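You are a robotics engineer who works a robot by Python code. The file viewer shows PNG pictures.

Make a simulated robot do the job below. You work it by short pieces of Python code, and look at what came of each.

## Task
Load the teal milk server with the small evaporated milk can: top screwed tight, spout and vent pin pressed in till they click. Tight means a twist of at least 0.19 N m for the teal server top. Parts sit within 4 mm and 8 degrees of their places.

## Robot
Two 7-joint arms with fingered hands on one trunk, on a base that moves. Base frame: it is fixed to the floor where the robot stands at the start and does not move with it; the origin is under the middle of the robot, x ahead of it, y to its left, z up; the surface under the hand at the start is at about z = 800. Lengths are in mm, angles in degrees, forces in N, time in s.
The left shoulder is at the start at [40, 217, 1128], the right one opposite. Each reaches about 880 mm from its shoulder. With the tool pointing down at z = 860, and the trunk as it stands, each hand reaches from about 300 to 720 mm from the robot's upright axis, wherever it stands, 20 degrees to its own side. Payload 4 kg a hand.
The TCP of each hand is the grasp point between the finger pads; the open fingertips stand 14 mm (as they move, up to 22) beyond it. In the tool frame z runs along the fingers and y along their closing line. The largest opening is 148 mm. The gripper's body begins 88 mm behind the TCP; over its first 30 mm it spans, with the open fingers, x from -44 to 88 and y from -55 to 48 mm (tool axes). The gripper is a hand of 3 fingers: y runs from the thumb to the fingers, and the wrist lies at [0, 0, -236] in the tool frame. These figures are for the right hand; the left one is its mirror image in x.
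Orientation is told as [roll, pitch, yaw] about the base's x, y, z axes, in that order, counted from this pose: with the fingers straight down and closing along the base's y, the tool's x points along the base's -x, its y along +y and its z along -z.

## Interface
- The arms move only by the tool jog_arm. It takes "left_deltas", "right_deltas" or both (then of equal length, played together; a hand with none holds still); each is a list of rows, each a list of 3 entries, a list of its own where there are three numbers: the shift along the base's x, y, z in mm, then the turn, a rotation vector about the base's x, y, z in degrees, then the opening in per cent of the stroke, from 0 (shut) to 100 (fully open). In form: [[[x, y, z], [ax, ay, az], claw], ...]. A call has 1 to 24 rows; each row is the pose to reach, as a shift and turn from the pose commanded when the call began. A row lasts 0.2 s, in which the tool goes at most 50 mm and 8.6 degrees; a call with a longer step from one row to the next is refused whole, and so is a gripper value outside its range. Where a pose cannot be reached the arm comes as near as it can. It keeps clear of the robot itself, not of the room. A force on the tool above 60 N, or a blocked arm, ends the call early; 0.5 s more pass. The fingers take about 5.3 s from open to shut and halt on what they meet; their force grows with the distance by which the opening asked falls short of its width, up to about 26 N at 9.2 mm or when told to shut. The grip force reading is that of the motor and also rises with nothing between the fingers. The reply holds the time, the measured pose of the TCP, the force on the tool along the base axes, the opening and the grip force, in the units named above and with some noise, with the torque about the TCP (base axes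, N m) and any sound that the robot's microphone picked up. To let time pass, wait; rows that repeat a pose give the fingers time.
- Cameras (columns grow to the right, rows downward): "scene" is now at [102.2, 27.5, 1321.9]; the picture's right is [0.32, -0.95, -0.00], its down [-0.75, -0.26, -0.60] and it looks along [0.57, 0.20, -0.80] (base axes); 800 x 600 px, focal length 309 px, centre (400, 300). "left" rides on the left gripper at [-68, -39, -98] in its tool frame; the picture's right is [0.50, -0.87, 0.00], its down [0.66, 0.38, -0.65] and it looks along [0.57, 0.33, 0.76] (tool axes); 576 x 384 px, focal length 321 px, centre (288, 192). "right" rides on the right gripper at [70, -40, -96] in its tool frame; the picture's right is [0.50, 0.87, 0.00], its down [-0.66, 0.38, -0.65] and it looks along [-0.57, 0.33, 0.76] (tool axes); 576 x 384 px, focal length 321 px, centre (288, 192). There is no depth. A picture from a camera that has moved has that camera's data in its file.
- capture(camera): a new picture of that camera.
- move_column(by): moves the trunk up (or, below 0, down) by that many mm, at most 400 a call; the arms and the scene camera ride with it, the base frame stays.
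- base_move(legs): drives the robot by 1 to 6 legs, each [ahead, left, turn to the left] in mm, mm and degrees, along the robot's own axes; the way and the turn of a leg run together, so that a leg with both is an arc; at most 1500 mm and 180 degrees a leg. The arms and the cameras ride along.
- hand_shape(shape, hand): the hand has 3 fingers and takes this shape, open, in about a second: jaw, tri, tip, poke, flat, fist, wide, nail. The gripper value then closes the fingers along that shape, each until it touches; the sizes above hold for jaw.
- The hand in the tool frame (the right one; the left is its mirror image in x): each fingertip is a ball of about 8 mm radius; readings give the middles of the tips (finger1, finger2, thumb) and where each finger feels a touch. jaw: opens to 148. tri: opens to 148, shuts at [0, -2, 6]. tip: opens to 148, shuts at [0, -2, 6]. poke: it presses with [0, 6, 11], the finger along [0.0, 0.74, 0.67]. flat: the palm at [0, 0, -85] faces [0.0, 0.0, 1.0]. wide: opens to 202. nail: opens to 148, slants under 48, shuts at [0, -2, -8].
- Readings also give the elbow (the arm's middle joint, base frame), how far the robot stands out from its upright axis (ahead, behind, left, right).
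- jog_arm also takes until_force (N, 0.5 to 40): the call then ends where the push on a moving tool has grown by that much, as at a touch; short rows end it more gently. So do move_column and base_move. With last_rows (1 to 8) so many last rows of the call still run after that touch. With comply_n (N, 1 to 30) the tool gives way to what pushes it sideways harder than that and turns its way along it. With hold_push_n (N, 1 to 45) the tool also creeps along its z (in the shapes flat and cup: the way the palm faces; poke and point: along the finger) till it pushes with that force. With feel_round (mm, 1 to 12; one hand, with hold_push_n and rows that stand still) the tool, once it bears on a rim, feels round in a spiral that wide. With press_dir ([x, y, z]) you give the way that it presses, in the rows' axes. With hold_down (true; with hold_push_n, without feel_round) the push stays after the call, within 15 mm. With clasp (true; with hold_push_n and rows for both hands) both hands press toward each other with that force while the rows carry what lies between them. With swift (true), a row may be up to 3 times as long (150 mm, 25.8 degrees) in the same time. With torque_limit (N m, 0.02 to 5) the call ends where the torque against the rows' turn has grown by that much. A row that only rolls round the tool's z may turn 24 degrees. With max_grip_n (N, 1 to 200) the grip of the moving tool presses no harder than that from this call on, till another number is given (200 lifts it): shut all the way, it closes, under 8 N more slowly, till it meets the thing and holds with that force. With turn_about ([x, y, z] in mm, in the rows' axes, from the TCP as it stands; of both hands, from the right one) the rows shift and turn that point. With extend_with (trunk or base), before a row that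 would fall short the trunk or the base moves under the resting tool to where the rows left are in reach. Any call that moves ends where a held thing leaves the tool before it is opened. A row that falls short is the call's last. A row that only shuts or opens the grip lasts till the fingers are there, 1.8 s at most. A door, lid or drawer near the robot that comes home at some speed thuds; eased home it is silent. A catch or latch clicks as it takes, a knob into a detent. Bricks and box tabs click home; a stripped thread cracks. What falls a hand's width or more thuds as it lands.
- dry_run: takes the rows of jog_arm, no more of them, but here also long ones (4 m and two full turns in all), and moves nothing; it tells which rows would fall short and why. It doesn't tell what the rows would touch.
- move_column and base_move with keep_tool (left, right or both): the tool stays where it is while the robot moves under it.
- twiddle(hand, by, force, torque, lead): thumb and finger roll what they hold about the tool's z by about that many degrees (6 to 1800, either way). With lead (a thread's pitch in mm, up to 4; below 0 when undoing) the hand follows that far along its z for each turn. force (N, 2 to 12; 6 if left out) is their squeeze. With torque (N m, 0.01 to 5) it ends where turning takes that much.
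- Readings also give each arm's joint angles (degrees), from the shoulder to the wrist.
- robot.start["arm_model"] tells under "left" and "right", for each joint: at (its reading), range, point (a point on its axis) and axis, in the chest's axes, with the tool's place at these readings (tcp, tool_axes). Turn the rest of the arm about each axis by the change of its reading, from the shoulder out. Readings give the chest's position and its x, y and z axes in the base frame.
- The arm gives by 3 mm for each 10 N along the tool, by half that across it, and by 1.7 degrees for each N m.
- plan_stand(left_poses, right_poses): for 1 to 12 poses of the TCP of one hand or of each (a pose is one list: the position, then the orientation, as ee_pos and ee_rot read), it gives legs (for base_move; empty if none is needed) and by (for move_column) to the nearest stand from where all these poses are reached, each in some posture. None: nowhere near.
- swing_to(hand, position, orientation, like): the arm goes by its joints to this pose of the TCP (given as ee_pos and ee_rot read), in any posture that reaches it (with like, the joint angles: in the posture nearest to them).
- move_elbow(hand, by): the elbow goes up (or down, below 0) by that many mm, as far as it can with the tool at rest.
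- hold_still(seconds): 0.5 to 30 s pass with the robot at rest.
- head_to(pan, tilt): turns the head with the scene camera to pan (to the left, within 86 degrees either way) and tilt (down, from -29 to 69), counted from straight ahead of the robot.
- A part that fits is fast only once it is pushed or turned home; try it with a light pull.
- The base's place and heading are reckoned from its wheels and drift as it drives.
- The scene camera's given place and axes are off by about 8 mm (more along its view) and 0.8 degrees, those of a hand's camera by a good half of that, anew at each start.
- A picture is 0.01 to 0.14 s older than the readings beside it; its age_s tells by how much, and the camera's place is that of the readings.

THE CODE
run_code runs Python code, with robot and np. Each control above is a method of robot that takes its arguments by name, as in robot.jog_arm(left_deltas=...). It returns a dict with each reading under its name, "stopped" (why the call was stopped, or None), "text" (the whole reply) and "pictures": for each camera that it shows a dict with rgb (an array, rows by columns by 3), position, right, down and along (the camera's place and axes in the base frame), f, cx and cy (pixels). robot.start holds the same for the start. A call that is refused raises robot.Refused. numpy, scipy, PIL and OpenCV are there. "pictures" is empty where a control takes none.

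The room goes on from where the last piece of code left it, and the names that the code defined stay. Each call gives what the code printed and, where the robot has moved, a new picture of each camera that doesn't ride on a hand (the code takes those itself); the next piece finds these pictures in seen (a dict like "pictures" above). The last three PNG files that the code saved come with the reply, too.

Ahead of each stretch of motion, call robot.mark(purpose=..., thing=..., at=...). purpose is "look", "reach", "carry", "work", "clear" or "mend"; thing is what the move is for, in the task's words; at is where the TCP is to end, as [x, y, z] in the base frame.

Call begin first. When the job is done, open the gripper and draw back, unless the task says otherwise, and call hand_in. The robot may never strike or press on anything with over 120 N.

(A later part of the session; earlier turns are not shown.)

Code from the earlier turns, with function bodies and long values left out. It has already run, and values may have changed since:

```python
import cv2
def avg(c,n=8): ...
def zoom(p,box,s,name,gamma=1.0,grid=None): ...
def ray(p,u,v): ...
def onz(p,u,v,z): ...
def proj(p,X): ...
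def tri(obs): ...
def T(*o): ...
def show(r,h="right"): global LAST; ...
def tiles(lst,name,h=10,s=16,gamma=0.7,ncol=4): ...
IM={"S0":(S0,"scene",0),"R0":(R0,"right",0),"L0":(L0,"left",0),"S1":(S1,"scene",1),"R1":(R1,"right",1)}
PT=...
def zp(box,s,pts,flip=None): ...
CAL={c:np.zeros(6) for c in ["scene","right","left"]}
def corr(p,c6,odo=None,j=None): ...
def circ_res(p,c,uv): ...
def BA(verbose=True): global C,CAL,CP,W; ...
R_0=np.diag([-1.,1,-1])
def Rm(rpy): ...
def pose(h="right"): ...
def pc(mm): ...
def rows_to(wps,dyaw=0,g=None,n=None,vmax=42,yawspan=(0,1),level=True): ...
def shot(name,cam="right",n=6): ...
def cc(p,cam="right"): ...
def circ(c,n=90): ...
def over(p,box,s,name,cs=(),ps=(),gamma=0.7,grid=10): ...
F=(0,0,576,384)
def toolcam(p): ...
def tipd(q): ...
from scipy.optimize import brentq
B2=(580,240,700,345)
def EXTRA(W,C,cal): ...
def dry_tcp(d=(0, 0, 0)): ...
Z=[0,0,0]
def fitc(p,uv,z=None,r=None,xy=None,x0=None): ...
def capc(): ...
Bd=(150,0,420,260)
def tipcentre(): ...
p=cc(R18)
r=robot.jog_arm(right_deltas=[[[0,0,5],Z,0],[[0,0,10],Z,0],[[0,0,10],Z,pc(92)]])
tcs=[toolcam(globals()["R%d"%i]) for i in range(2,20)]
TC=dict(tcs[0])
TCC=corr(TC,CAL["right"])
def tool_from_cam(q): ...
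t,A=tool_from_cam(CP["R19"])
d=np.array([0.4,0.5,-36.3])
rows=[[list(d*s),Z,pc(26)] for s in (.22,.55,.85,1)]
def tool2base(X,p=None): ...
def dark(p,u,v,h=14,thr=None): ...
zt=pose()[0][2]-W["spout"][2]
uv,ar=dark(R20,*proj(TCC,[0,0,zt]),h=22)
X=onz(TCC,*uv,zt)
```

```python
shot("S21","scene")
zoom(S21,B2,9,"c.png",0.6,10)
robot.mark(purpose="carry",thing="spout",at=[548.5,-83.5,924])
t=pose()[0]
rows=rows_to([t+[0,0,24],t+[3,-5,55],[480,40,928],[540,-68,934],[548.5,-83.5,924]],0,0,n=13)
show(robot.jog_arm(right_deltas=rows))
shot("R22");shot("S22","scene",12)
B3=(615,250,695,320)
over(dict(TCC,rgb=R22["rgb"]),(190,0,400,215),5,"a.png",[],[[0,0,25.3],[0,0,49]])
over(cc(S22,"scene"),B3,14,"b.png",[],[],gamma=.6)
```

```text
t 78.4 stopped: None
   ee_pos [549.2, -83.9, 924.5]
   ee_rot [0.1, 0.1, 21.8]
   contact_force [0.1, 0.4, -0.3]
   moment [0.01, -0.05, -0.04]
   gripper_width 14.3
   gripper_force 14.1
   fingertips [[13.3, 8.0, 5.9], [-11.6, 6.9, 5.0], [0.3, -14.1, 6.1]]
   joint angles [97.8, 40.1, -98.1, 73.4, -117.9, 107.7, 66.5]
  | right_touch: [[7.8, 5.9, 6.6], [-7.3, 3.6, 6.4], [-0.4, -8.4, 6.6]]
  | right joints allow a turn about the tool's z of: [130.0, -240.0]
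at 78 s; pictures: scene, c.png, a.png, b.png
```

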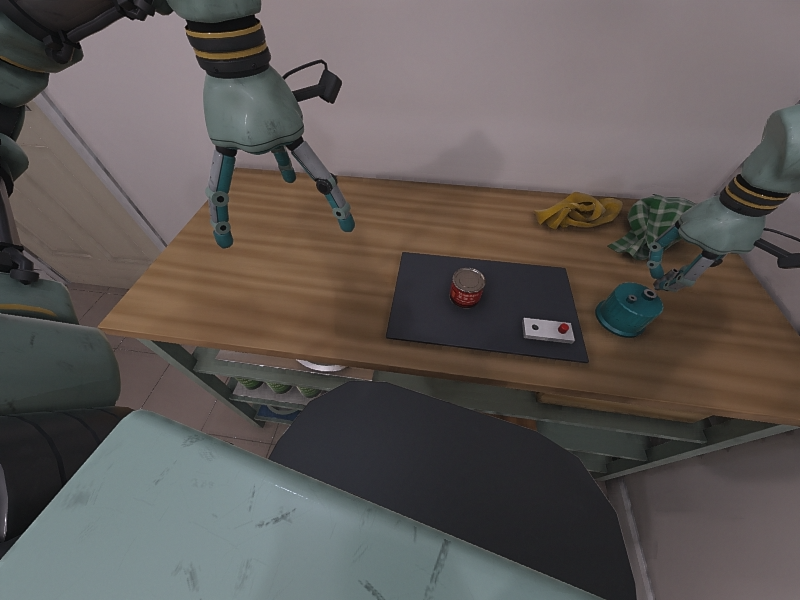

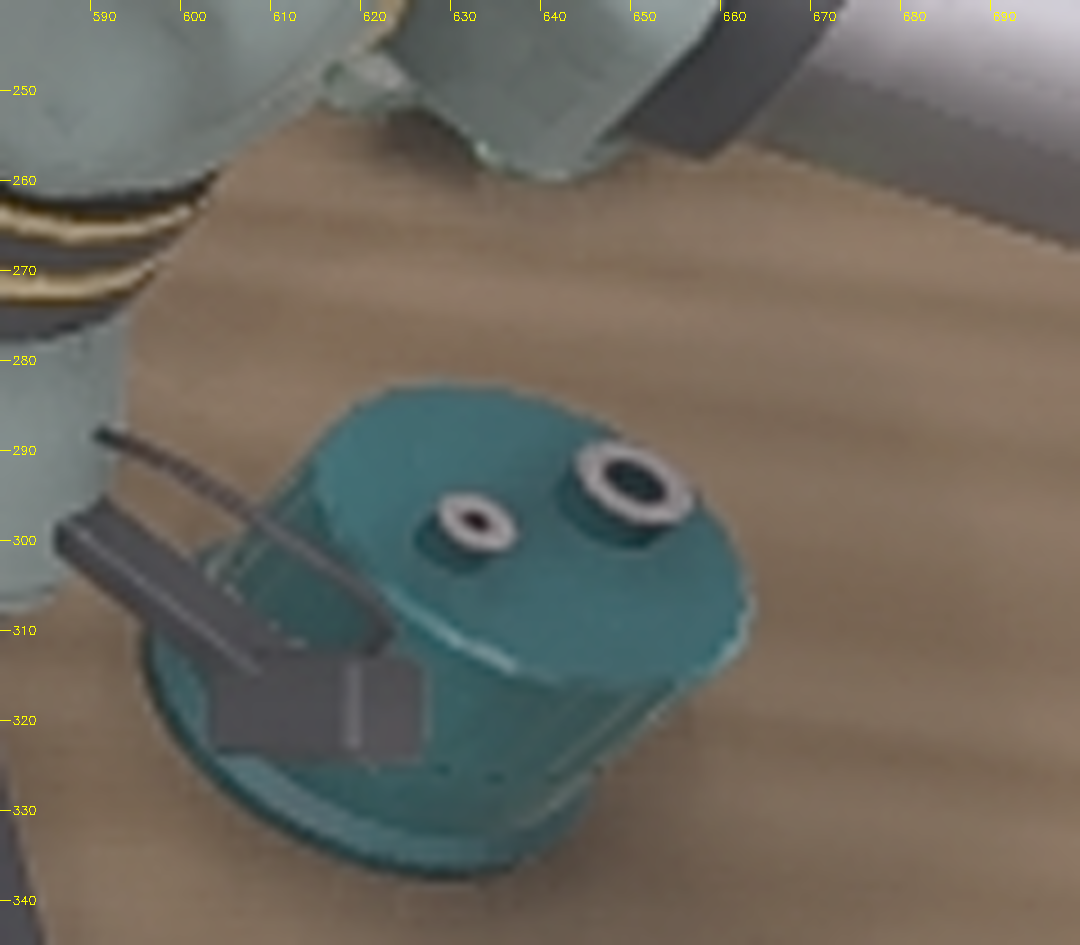

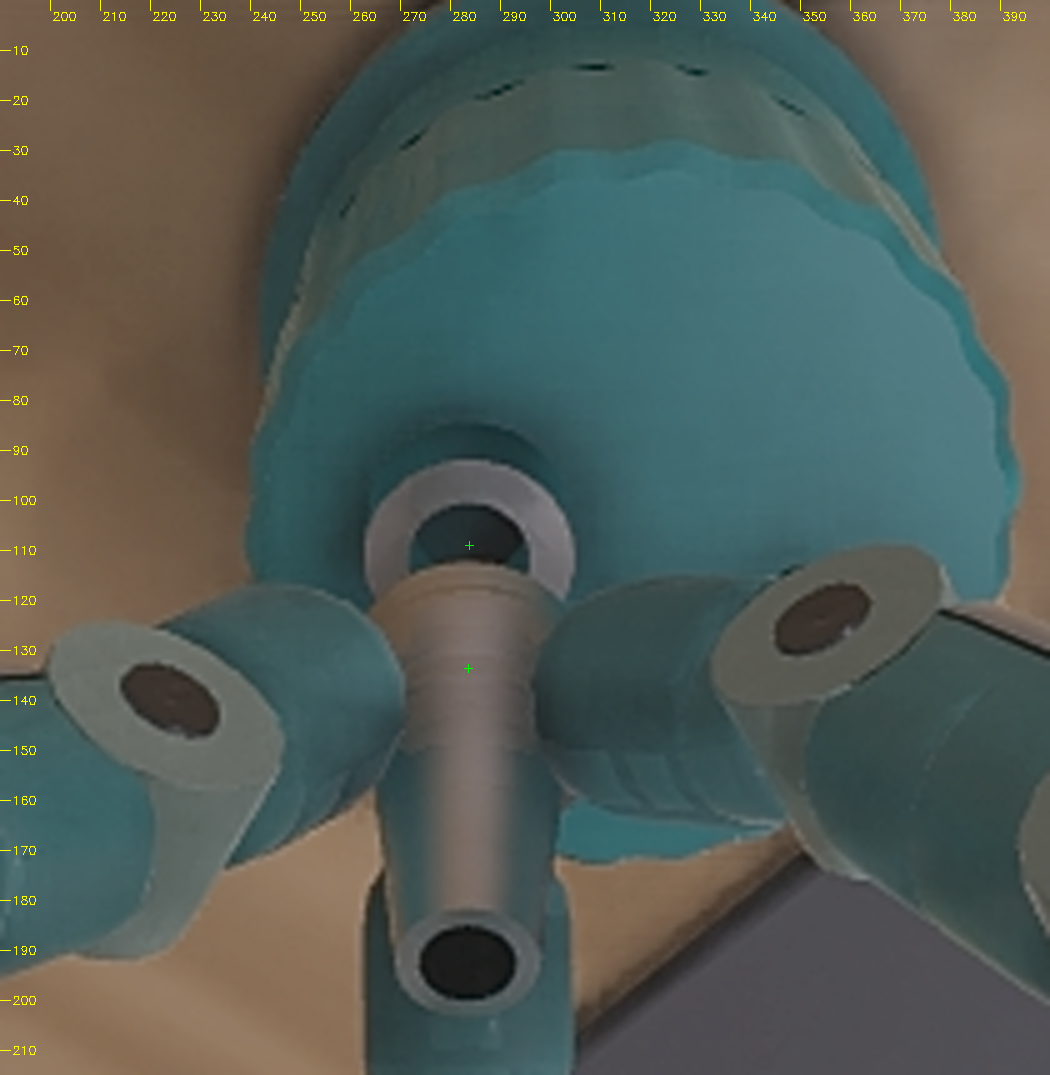

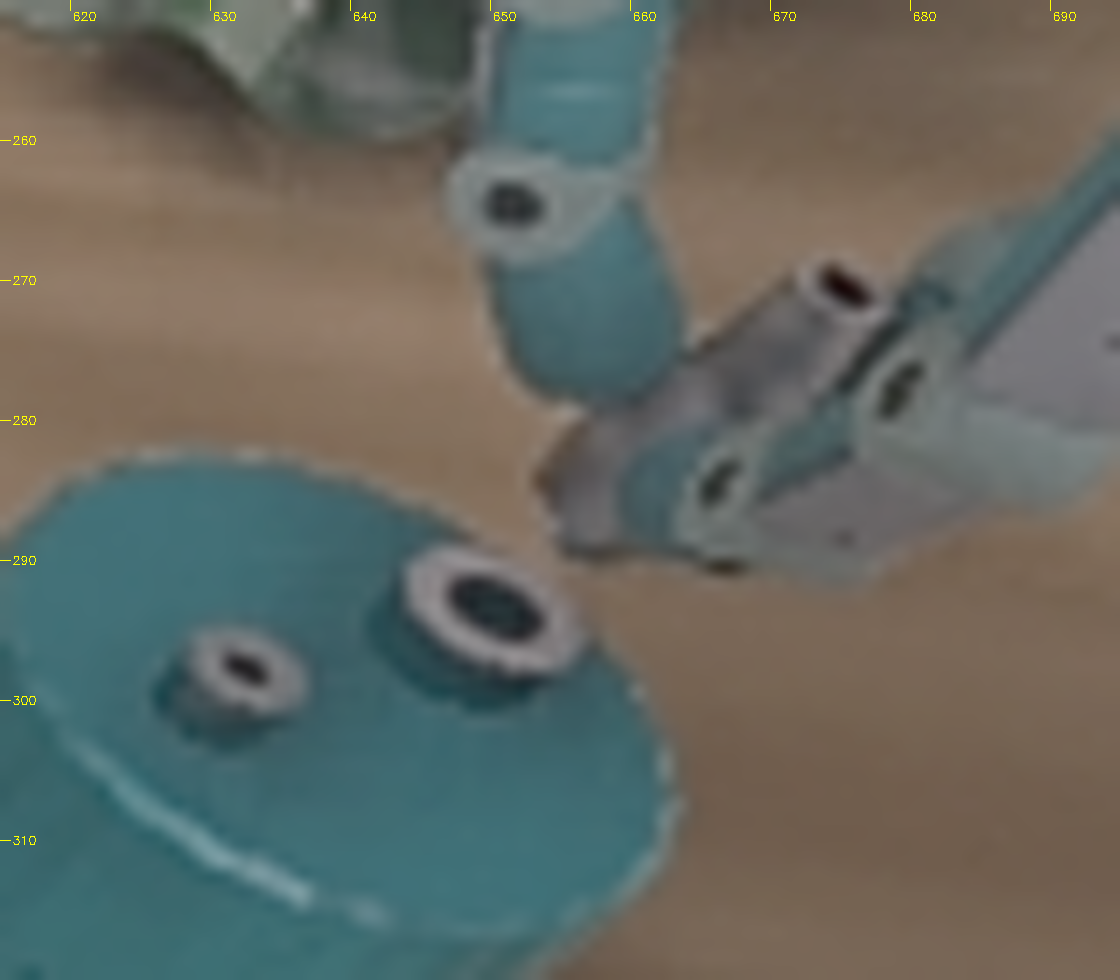

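```python
Be=(190,0,400,215)
TD=dict(TCC)
ring=zp(Be,5,[(364,552),(392,488),(469,459),(547,486),(576,550),(567,592),(373,594)])
print("free",fitc(TD,ring,r=10.68,x0=[0,0,49,10.7]),"z fixed",fitc(TD,ring,z=49.2))
col=fitc(TD,zp(Be,5,[(372,612),(410,576),(470,561),(530,574),(566,603)]),z=25.3,r=10.5); print("collar",col,"tip",onz(TD,*zp(Be,5,[(468,963)])[0],-14.6))
q=cc(S22,"scene");p=cc(R22)
H=tri([(q,*zp(B3,14,[(496,610)])[0]),(p,*zp(Be,5,[(470,553)])[0])]);Tt=tri([(q,*zp(B3,14,[(845,287)])[0]),(p,*zp(Be,5,[(468,963)])[0])]);print(H,Tt)
off=Rm(pose()[1]).as_matrix()@R_0@np.r_[fitc(TD,ring,z=49.2)[:2]-col[:2],0]; print(off)
assert np.hypot(*off[:2])<1.5
robot.mark(purpose="carry",thing="spout",at=[549.2,-83.9,901])
rows=[[[off[0],off[1],-z],Z,0] for z in [4,8,11,13,15,17,19,21,23,25]]
show(robot.jog_arm(right_deltas=rows,until_force=4))
shot("R23");shot("S23","scene",12)
over(dict(TCC,rgb=R23["rgb"]),Be,5,"a.png",[[0,0,pose()[0][2]-875.3,10.68]],[[0,0,25.3],[0,0,-14.6]])
over(cc(S23,"scene"),B3,14,"b.png",[],[],gamma=.6)
```

```text
free [-1.55  0.93 49.51 10.68] z fixed [-1.41  0.85 49.2  10.66]
collar [ 0.06  0.5  25.3  10.5 ] tip [  0.19   0.27 -14.6 ]
(array([548.82, -84.11, 874.61]), [array([-0.1, -0.3]), array([ 0.3, -1.2])]) (array([547.91, -85.21, 938.62]), [array([ 0. , -0.2]), array([ 0.4, -1.1])])
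[ 1.23  0.87 -0.  ]
Traceback (most recent call last):
  File "code40", line 10, in <module>
    assert np.hypot(*off[:2])<1.5
           ^^^^^^^^^^^^^^^^^^^^^^
AssertionError
at 78 s; pictures: none, as the robot has not moved
```

```python
robot.mark(purpose="carry",thing="spout",at=[550.2,-83,901])
rows=[[[1.1,0.9,-z],Z,0] for z in [4,8,11,13,15,17,19,21,23,25]]
show(robot.jog_arm(right_deltas=rows,until_force=4))
shot("R23");shot("S23","scene",12)
over(dict(TCC,rgb=R23["rgb"]),Be,5,"a.png",[[0,0,pose()[0][2]-875.3,10.68]],[[0,0,25.3],[0,0,-14.6]])
over(cc(S23,"scene"),B3,14,"b.png",[],[],gamma=.6)
```

```text
t 81.1 stopped: None
   ee_pos [548.6, -84.4, 899.3]
   ee_rot [0.0, 0.1, 21.8]
   contact_force [-1.5, -0.5, 2.8]
   moment [-0.01, 0.04, 0.02]
   gripper_width 14.7
   gripper_force 20.1
   fingertips [[13.4, 7.0, 5.1], [-11.6, 6.9, 5.0], [0.1, -14.7, 5.0]]
   joint angles [95.0, 39.9, -97.6, 73.1, -118.3, 105.2, 67.8]
  | right_touch: [[9.2, 4.2, 5.7], [-6.7, 4.8, 6.1], [-0.5, -8.4, 6.4]]
  | right joints allow a turn about the tool's z of: [120.0, -240.0]
  | heard: snap
at 81 s; pictures: scene, a.png, b.png
```

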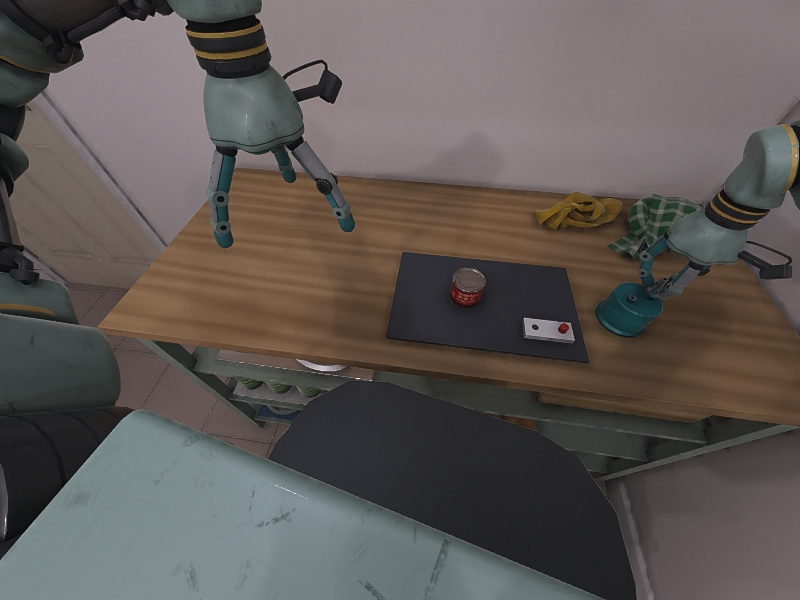

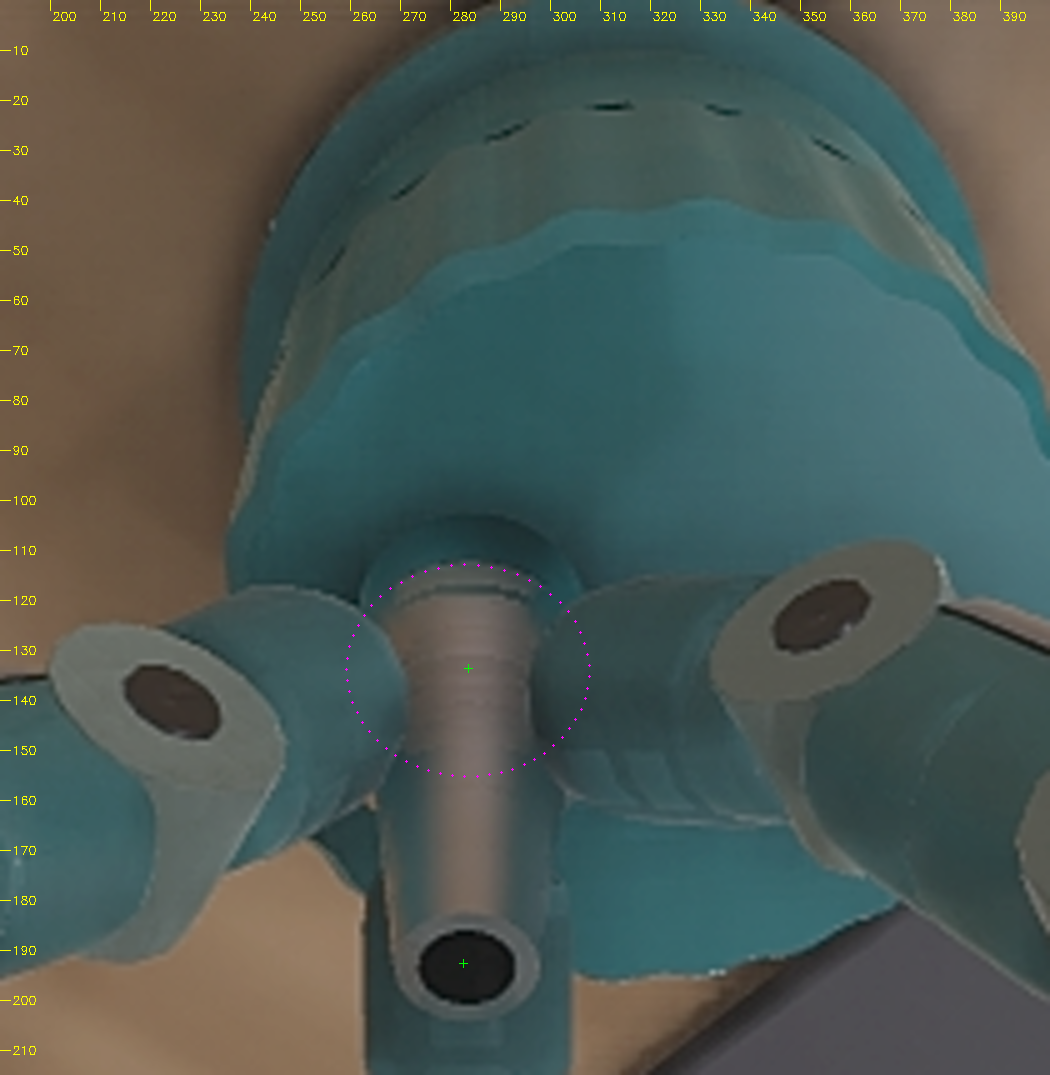

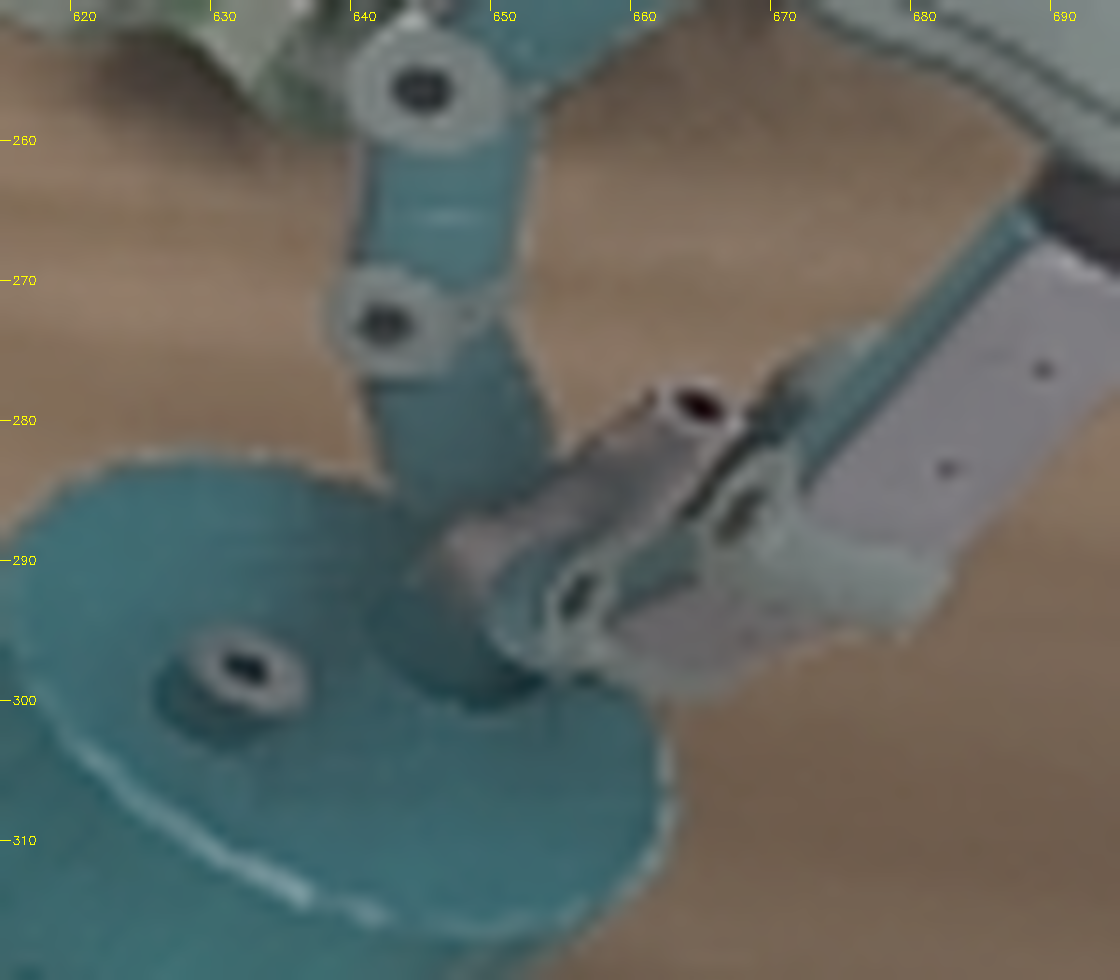

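```python
robot.mark(purpose="work",thing="spout",at=[548.6,-84.4,899])
show(robot.jog_arm(right_deltas=[[[0,0,-z],Z,0] for z in [1.5,3,4.5,6,7.5]],until_force=14))
shot("R24");shot("S24","scene",8)
over(dict(TCC,rgb=R24["rgb"]),Be,5,"a.png",[],[[0,0,25.3],[0,0,-14.6]])
```

```text
t 82.3 stopped: None
   ee_pos [550.5, -83.0, 899.0]
   ee_rot [0.0, 0.0, 21.7]
   contact_force [-1.7, -0.5, 13.5]
   moment [-0.02, 0.07, 0.04]
   gripper_width 14.8
   gripper_force 19.7
   fingertips [[13.4, 7.0, 5.1], [-10.6, 7.2, 5.5], [0.1, -14.7, 5.0]]
   joint angles [94.7, 39.8, -97.5, 72.9, -118.3, 104.9, 67.8]
  | right_touch: [[9.2, 5.0, 6.2], [-7.6, 3.3, 5.9], [-0.1, -9.8, 5.9]]
  | right joints allow a turn about the tool's z of: [120.0, -240.0]
at 82 s; pictures: scene, a.png
```

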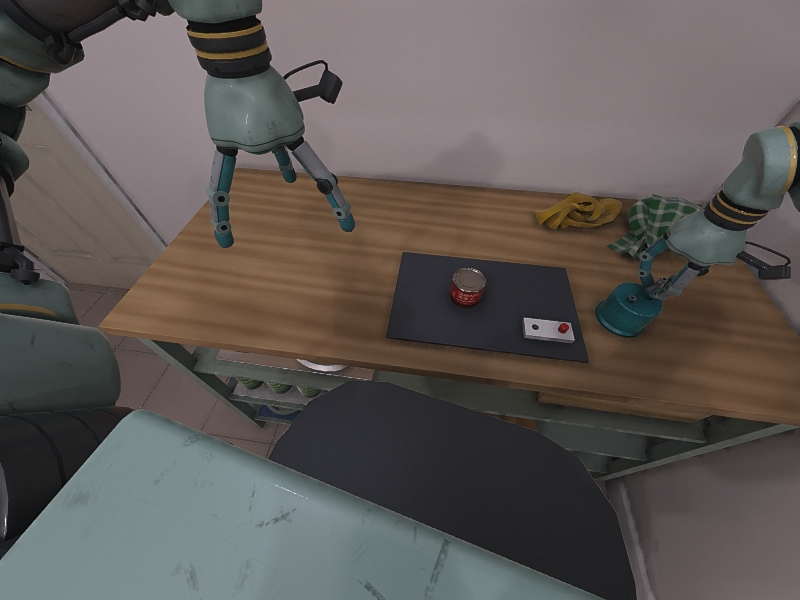

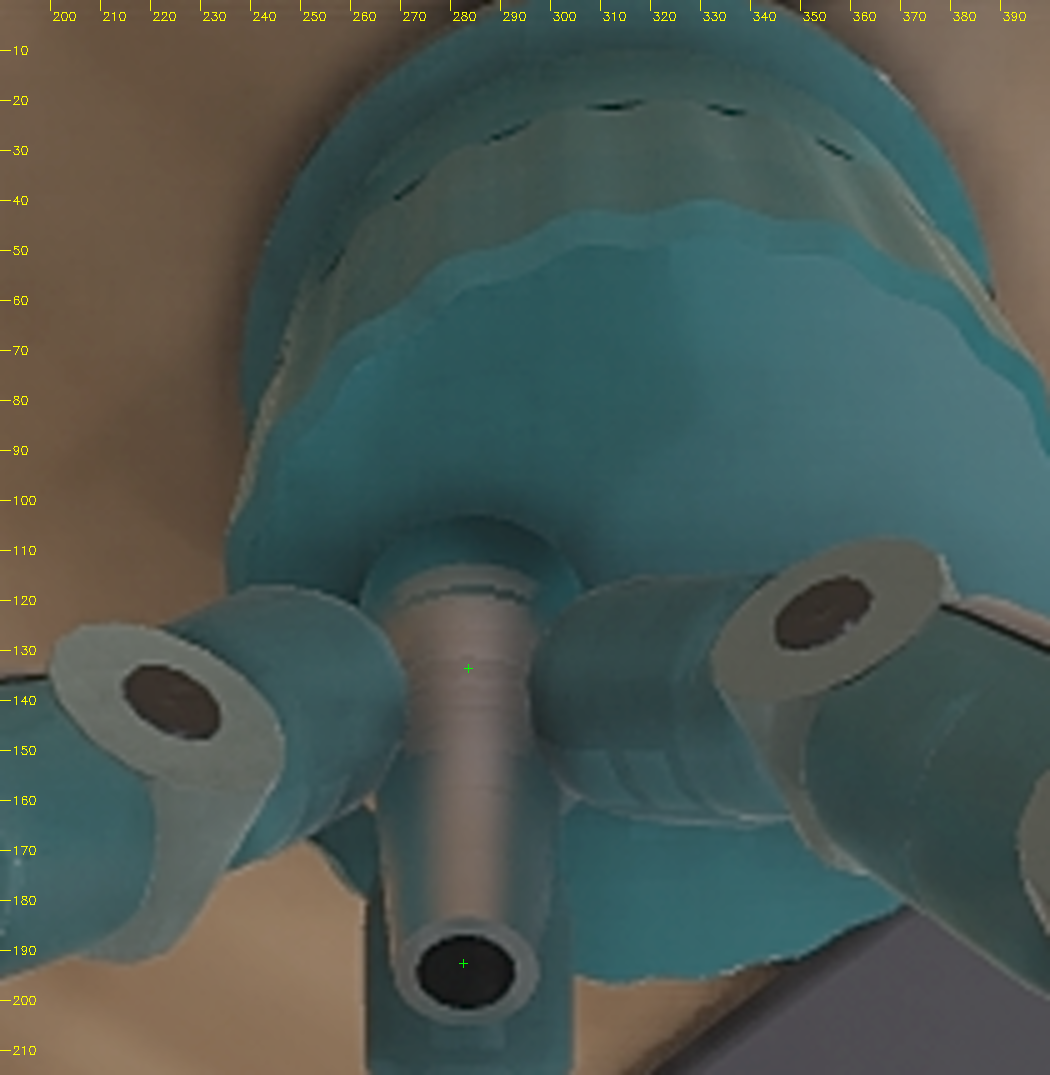

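```python
show(robot.jog_arm(right_deltas=[[[0,0,z],Z,0] for z in [4,8,10.3,11.6,11.6,11.6]]))
shot("R25");shot("S25","scene",8)
over(dict(TCC,rgb=R25["rgb"]),Be,5,"a.png",[],[[0,0,25.3],[0,0,-14.6]])
```

```text
t 83.8 stopped: None
   ee_pos [550.6, -83.8, 901.1]
   ee_rot [0.0, 0.1, 21.8]
   contact_force [0.1, 0.2, -3.4]
   moment [-0.01, 0.0, 0.02]
   gripper_width 14.8
   gripper_force 19.9
   fingertips [[13.4, 7.0, 5.1], [-12.2, 7.2, 4.9], [0.1, -14.7, 5.0]]
   joint angles [95.3, 40.0, -97.7, 73.4, -118.3, 105.4, 67.8]
  | right_mean force: [-0.1, -0.17, -3.09]
  | right_touch: [[9.5, 4.2, 6.4], [-8.0, 4.4, 6.0], [-0.2, -8.3, 5.9]]
  | right joints allow a turn about the tool's z of: [120.0, -240.0]
at 84 s; pictures: scene, a.png
```

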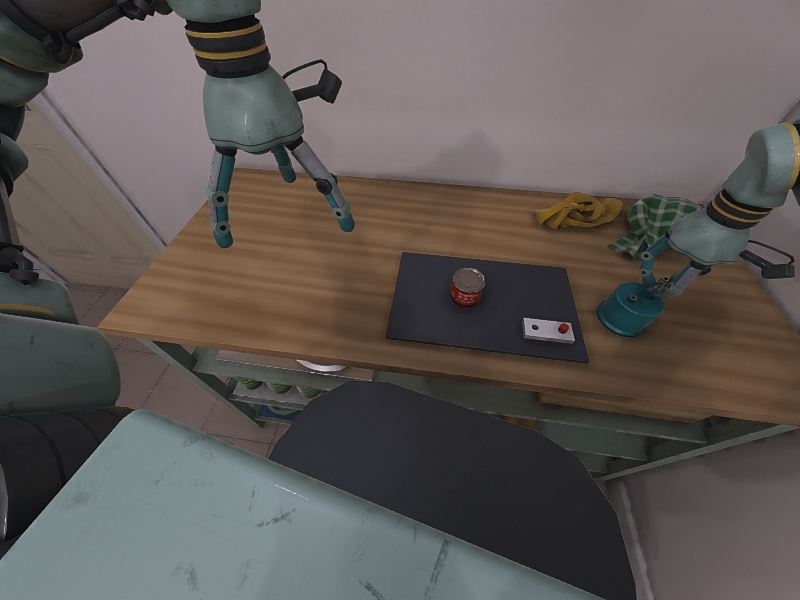

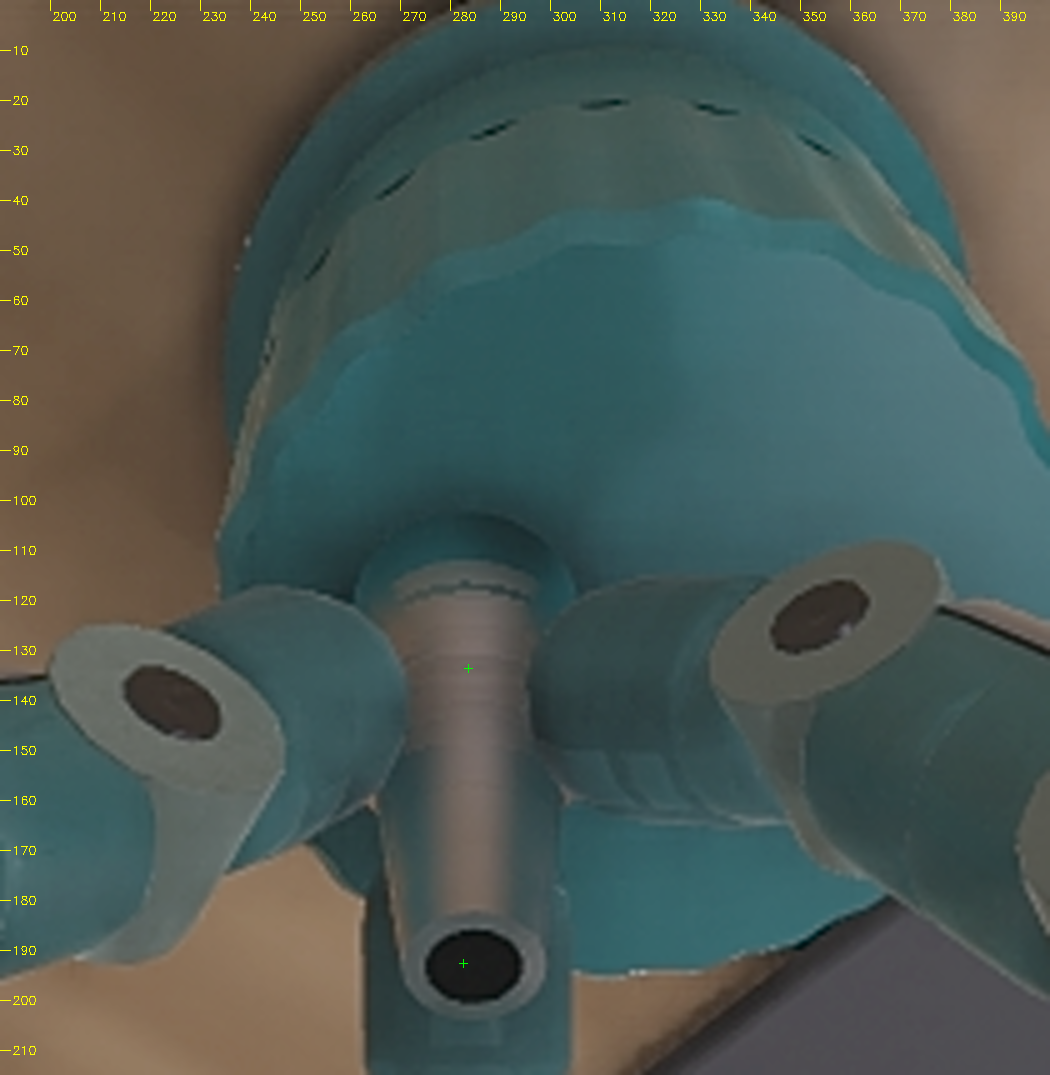

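```python
robot.mark(purpose="clear",thing="spout",at=[550,-83.8,899])
r=robot.jog_arm(right_deltas=[[[0,0,-2.8],Z,0],[[0,0,-2.8],Z,pc(30)]]); LAST=r; print(r["right_ee_pos"],r["right_gripper_width"],r["stopped"],r["right_contact_force"],"heard" in r["text"])
assert r["right_gripper_width"]>25
robot.mark(purpose="reach",thing="vent pin",at=[455.6,48.3,853])
t=pose()[0]
rows=rows_to([t+[0,0,32],t+[-14,20,45],[480,15,915],[457,46,880],[455.6,48.3,853]],-40,pc(30),n=13,yawspan=(0.15,0.92))
show(robot.jog_arm(right_deltas=rows))
shot("R26");shot("S26","scene")
zt=pose()[0][2]-W["pin"][2]
over(dict(TCC,rgb=R26["rgb"]),(170,10,400,215),5,"a.png",[[0,0,zt+1,7.7],[0,0,zt+14,7.7]],[[0,0,zt]])
over(cc(S26,"scene"),B2,9,"b.png",[C["foot"]],gamma=.55)
over(cc(R26),F,2.5,"c.png",[],[W[k] for k in ["pin","hBR","hFR","hFL","hBL","mBR","mBL"]],grid=50)
```

```text
[548.5, -83.9, 898.7] 29.4 None [-0.3, -0.2, -0.4] False
t 88.3 stopped: None
   ee_pos [457.6, 49.4, 854.1]
   ee_rot [0.0, 0.1, -18.3]
   contact_force [0.7, 0.2, -0.9]
   moment [0.01, 0.02, -0.02]
   gripper_width 29.4
   gripper_force 0.1
   fingertips [[19.3, 11.6, 6.5], [-18.3, 11.1, 5.8], [0.6, -23.0, 5.6]]
   joint angles [84.4, 36.5, -88.3, 101.5, -129.6, 108.4, 138.5]
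  | right joints allow a turn about the tool's z of: [60.0, -320.0]
at 88 s; pictures: scene, a.png, b.png, c.png
```

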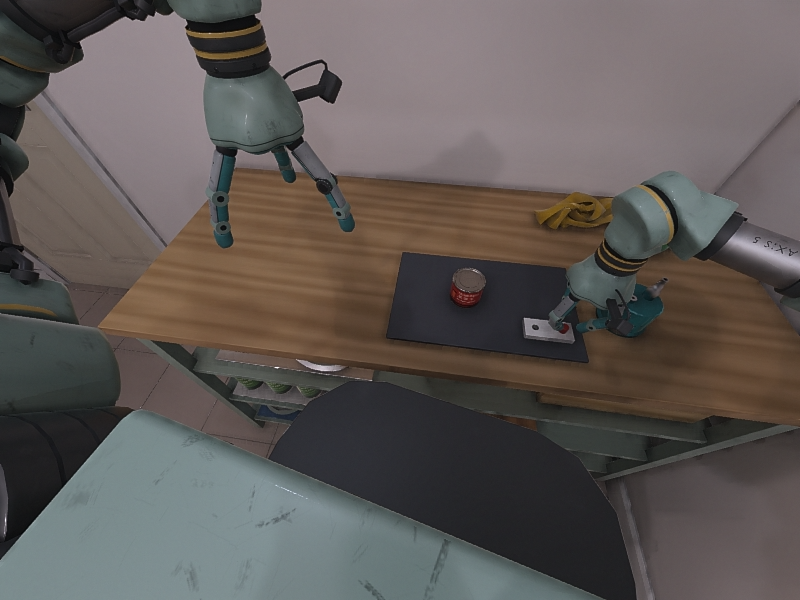

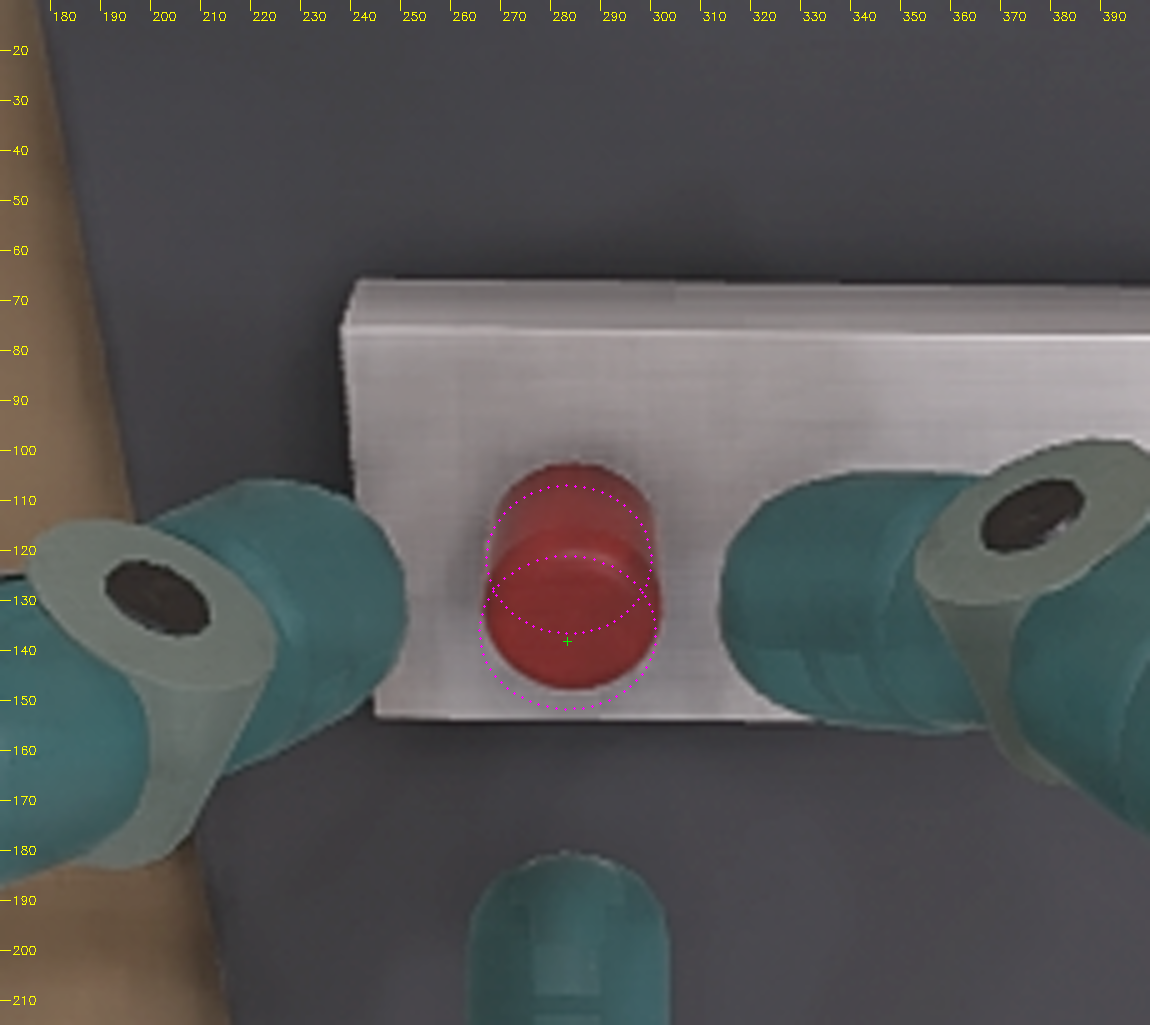

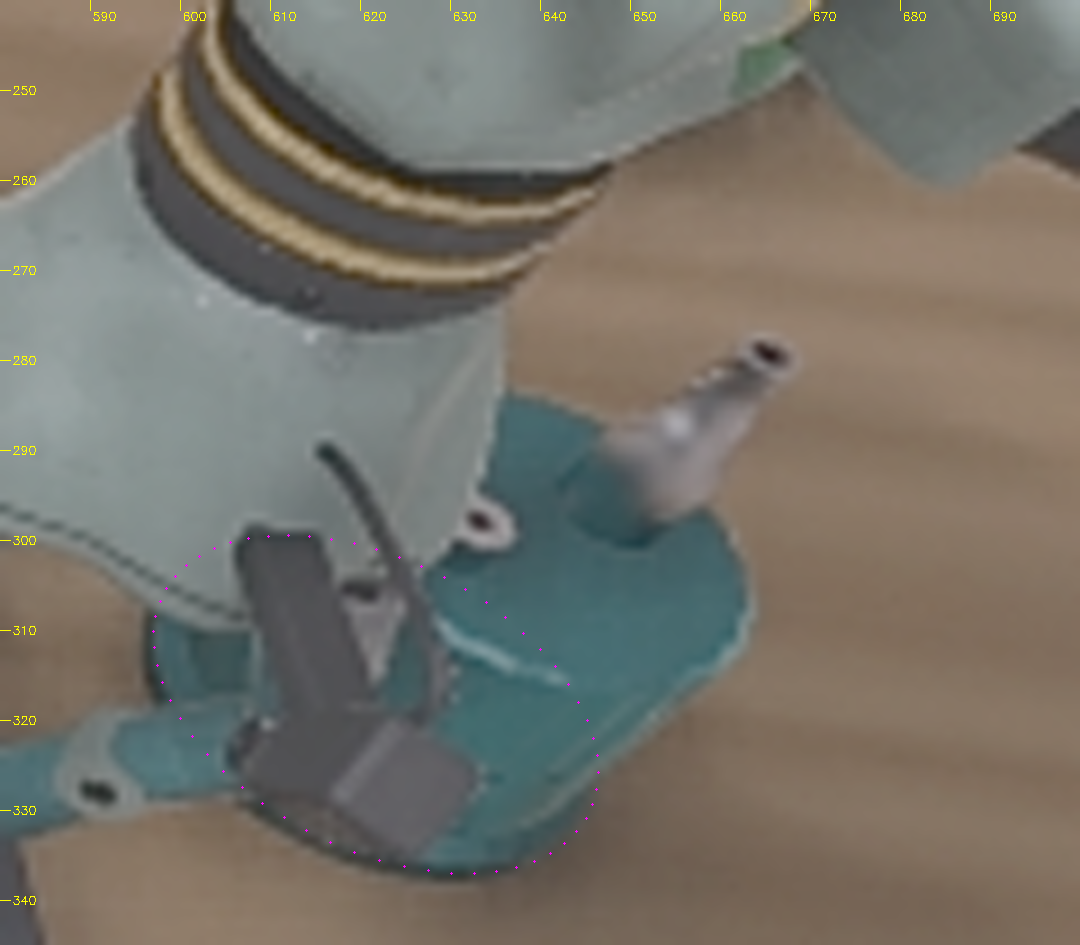

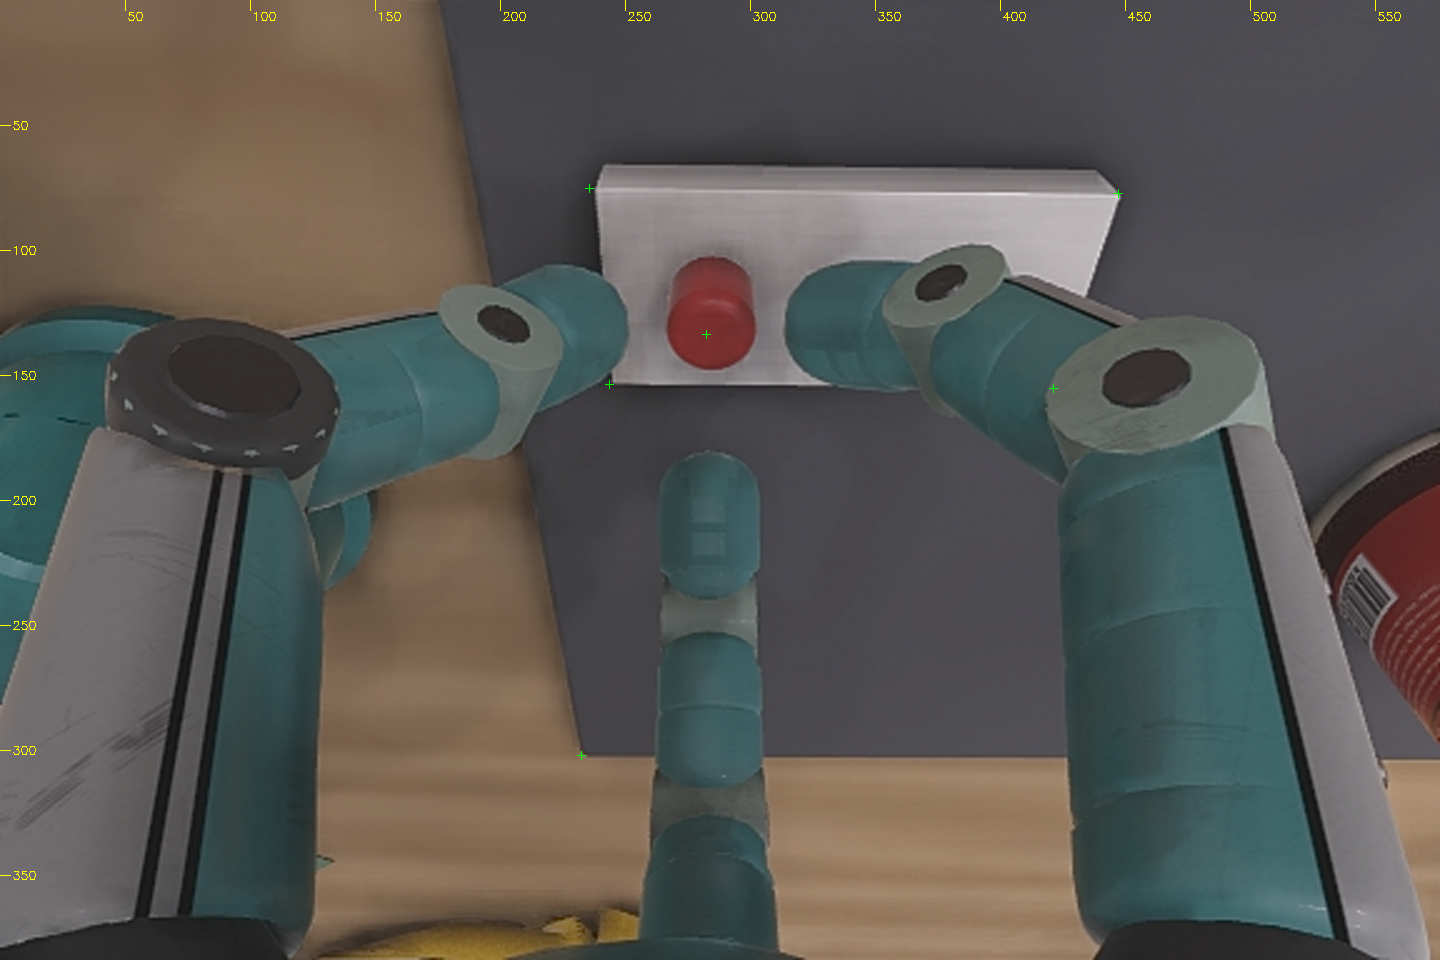

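```python
Bf=(170,10,400,215)
L=np.linalg.norm(W["hFR"]-W["hFL"])
zh=brentq(lambda z:np.linalg.norm(onz(TCC,238.0,75.4,z)-onz(TCC,448.2,78.3,z))-L,20,50); print(zh,pose()[0][2]-W["hFR"][2])
zh=(zh+pose()[0][2]-W["hFR"][2])/2
b=fitc(TCC,zp(Bf,5,[(494,525),(520,482),(574,463),(630,482),(656,525)]),z=zh)
tp=fitc(TCC,zp(Bf,5,[(485,610),(512,665),(574,690),(636,665),(662,610)]),z=zh-12.8)
print(b,tp)
off=Rm(pose()[1]).as_matrix()@R_0@np.r_[(b[:2]+tp[:2])/2,zh-15.3]; print(off)
robot.mark(purpose="reach",thing="vent pin",at=list(pose()[0]+off))
show(robot.jog_arm(right_deltas=[[list(off*[min(1,2*s),min(1,2*s),s]),Z,pc(25)] for s in (.35,.75,1)]))
shot("R27")
over(dict(TCC,rgb=R27["rgb"]),(200,50,490,215),5,"a.png",[[0,0,15.3-12.8,7.7],[0,0,15.3,7.7]],[])
```

```text
36.53823590863219 35.31795374220064
[ 2.03 -0.42 35.93  7.64] [ 1.72 -0.34 23.13  7.68]
[ -1.94   0.24 -20.62]
t 89.2 stopped: None
   ee_pos [454.5, 47.7, 834.8]
   ee_rot [0.0, 0.1, -18.3]
   contact_force [-1.3, 0.3, 2.8]
   moment [-0.02, 0.03, 0.0]
   gripper_width 24.9
   gripper_force 0.2
   fingertips [[16.8, 9.5, 6.5], [-16.5, 9.5, 5.9], [0.3, -19.4, 6.7]]
   joint angles [82.1, 36.6, -88.5, 101.6, -130.8, 106.6, 139.4]
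  | right_touch: [-, [-15.8, 9.5, 14.7], [1.4, -22.4, 15.3]]
  | right joints allow a turn about the tool's z of: [50.0, -320.0]
at 89 s; pictures: scene, a.png
```

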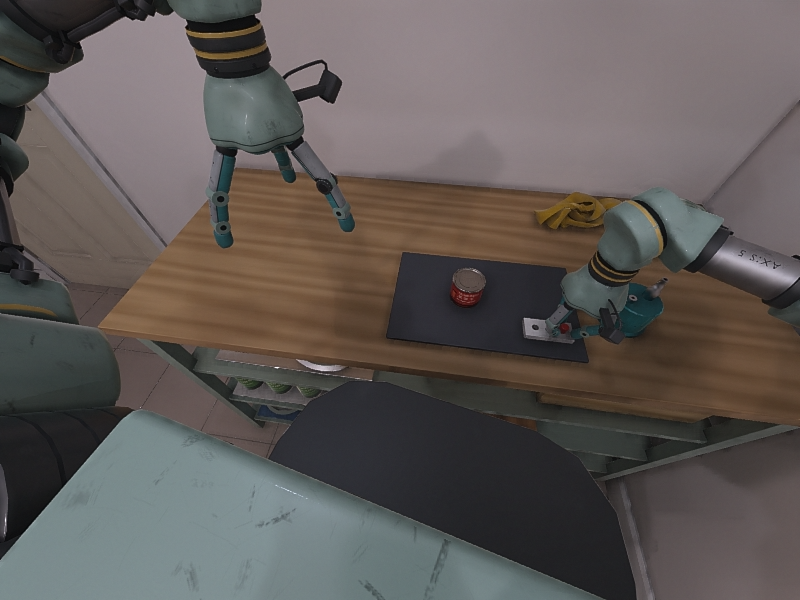

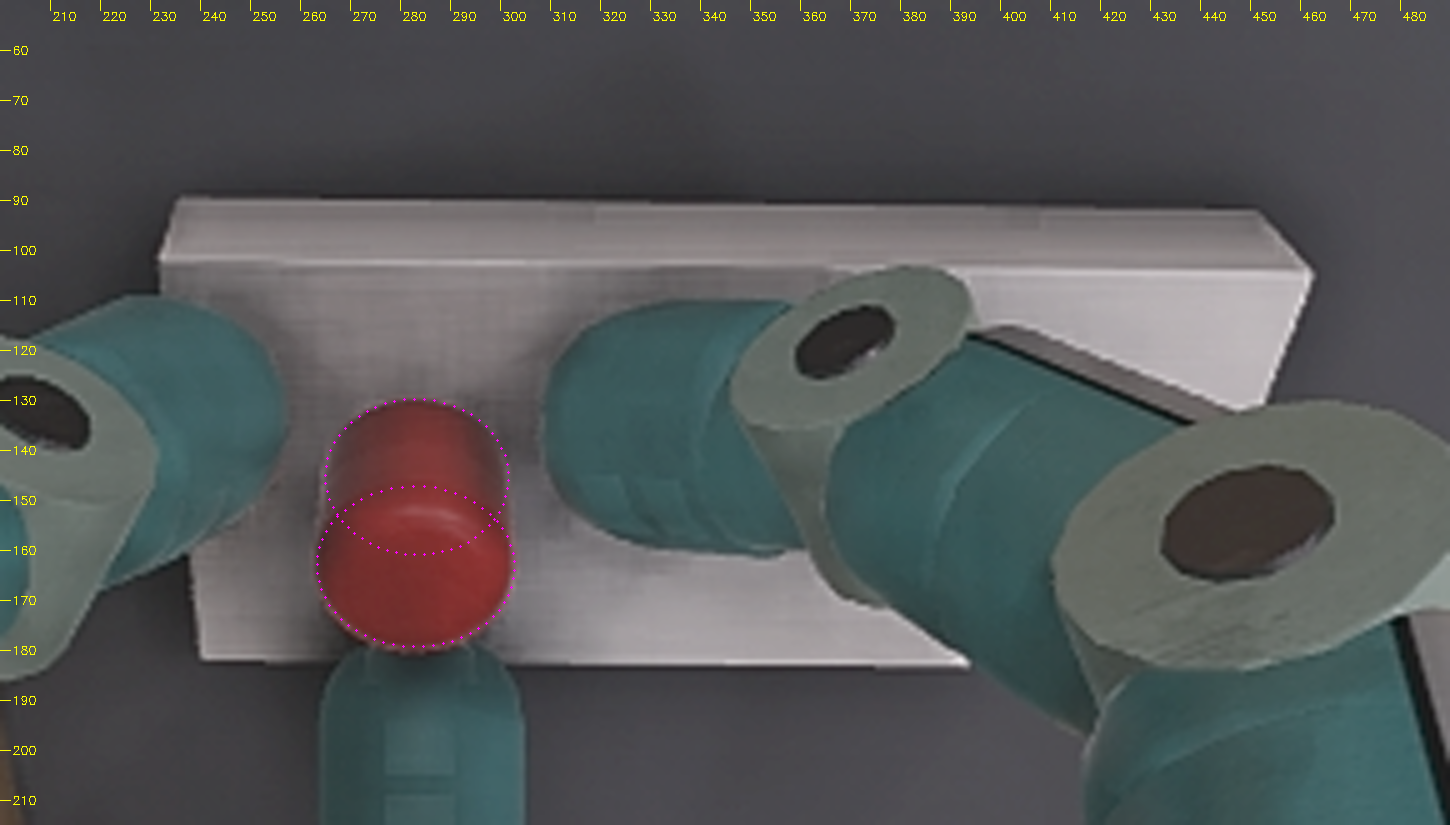

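```python
show(robot.jog_arm(right_deltas=[[[0,0,1.6],Z,0],[[0,0,1.6],Z,0]],max_grip_n=16))
shot("R28");shot("S28","scene")
over(dict(TCC,rgb=R28["rgb"]),(200,50,490,215),5,"a.png",[[0,0,15.3-12.8,7.7],[0,0,15.3,7.7]],[])
q=cc(S26,"scene"); q22=cc(S22,"scene")
big22=onz(q22,*zp(B3,14,[(496,610)])[0],875)
print(big22,onz(q22,*zp(B3,14,[(244,667)])[0],875),onz(q,*zp(B2,9,[(480,521)])[0],875))
```

```text
t 90.1 stopped: None
   ee_pos [454.5, 47.8, 834.9]
   ee_rot [0.0, 0.1, -18.3]
   contact_force [0.1, -0.6, 0.2]
   moment [0.03, -0.03, 0.01]
   gripper_width 12.1
   gripper_force 15.6
   fingertips [[10.7, 6.6, 6.0], [-10.9, 6.6, 5.1], [0.1, -12.1, 6.1]]
   joint angles [82.1, 36.5, -88.6, 101.6, -130.8, 106.7, 139.4]
  | right_touch: [[6.8, 4.6, 6.2], [-6.7, 3.5, 6.0], [-0.2, -8.2, 6.1]]
  | right joints allow a turn about the tool's z of: [50.0, -320.0]
[547.69 -83.94 875.  ] [526.58 -51.17 875.  ] [526.62 -52.47 875.  ]
at 90 s; pictures: scene, a.png
```

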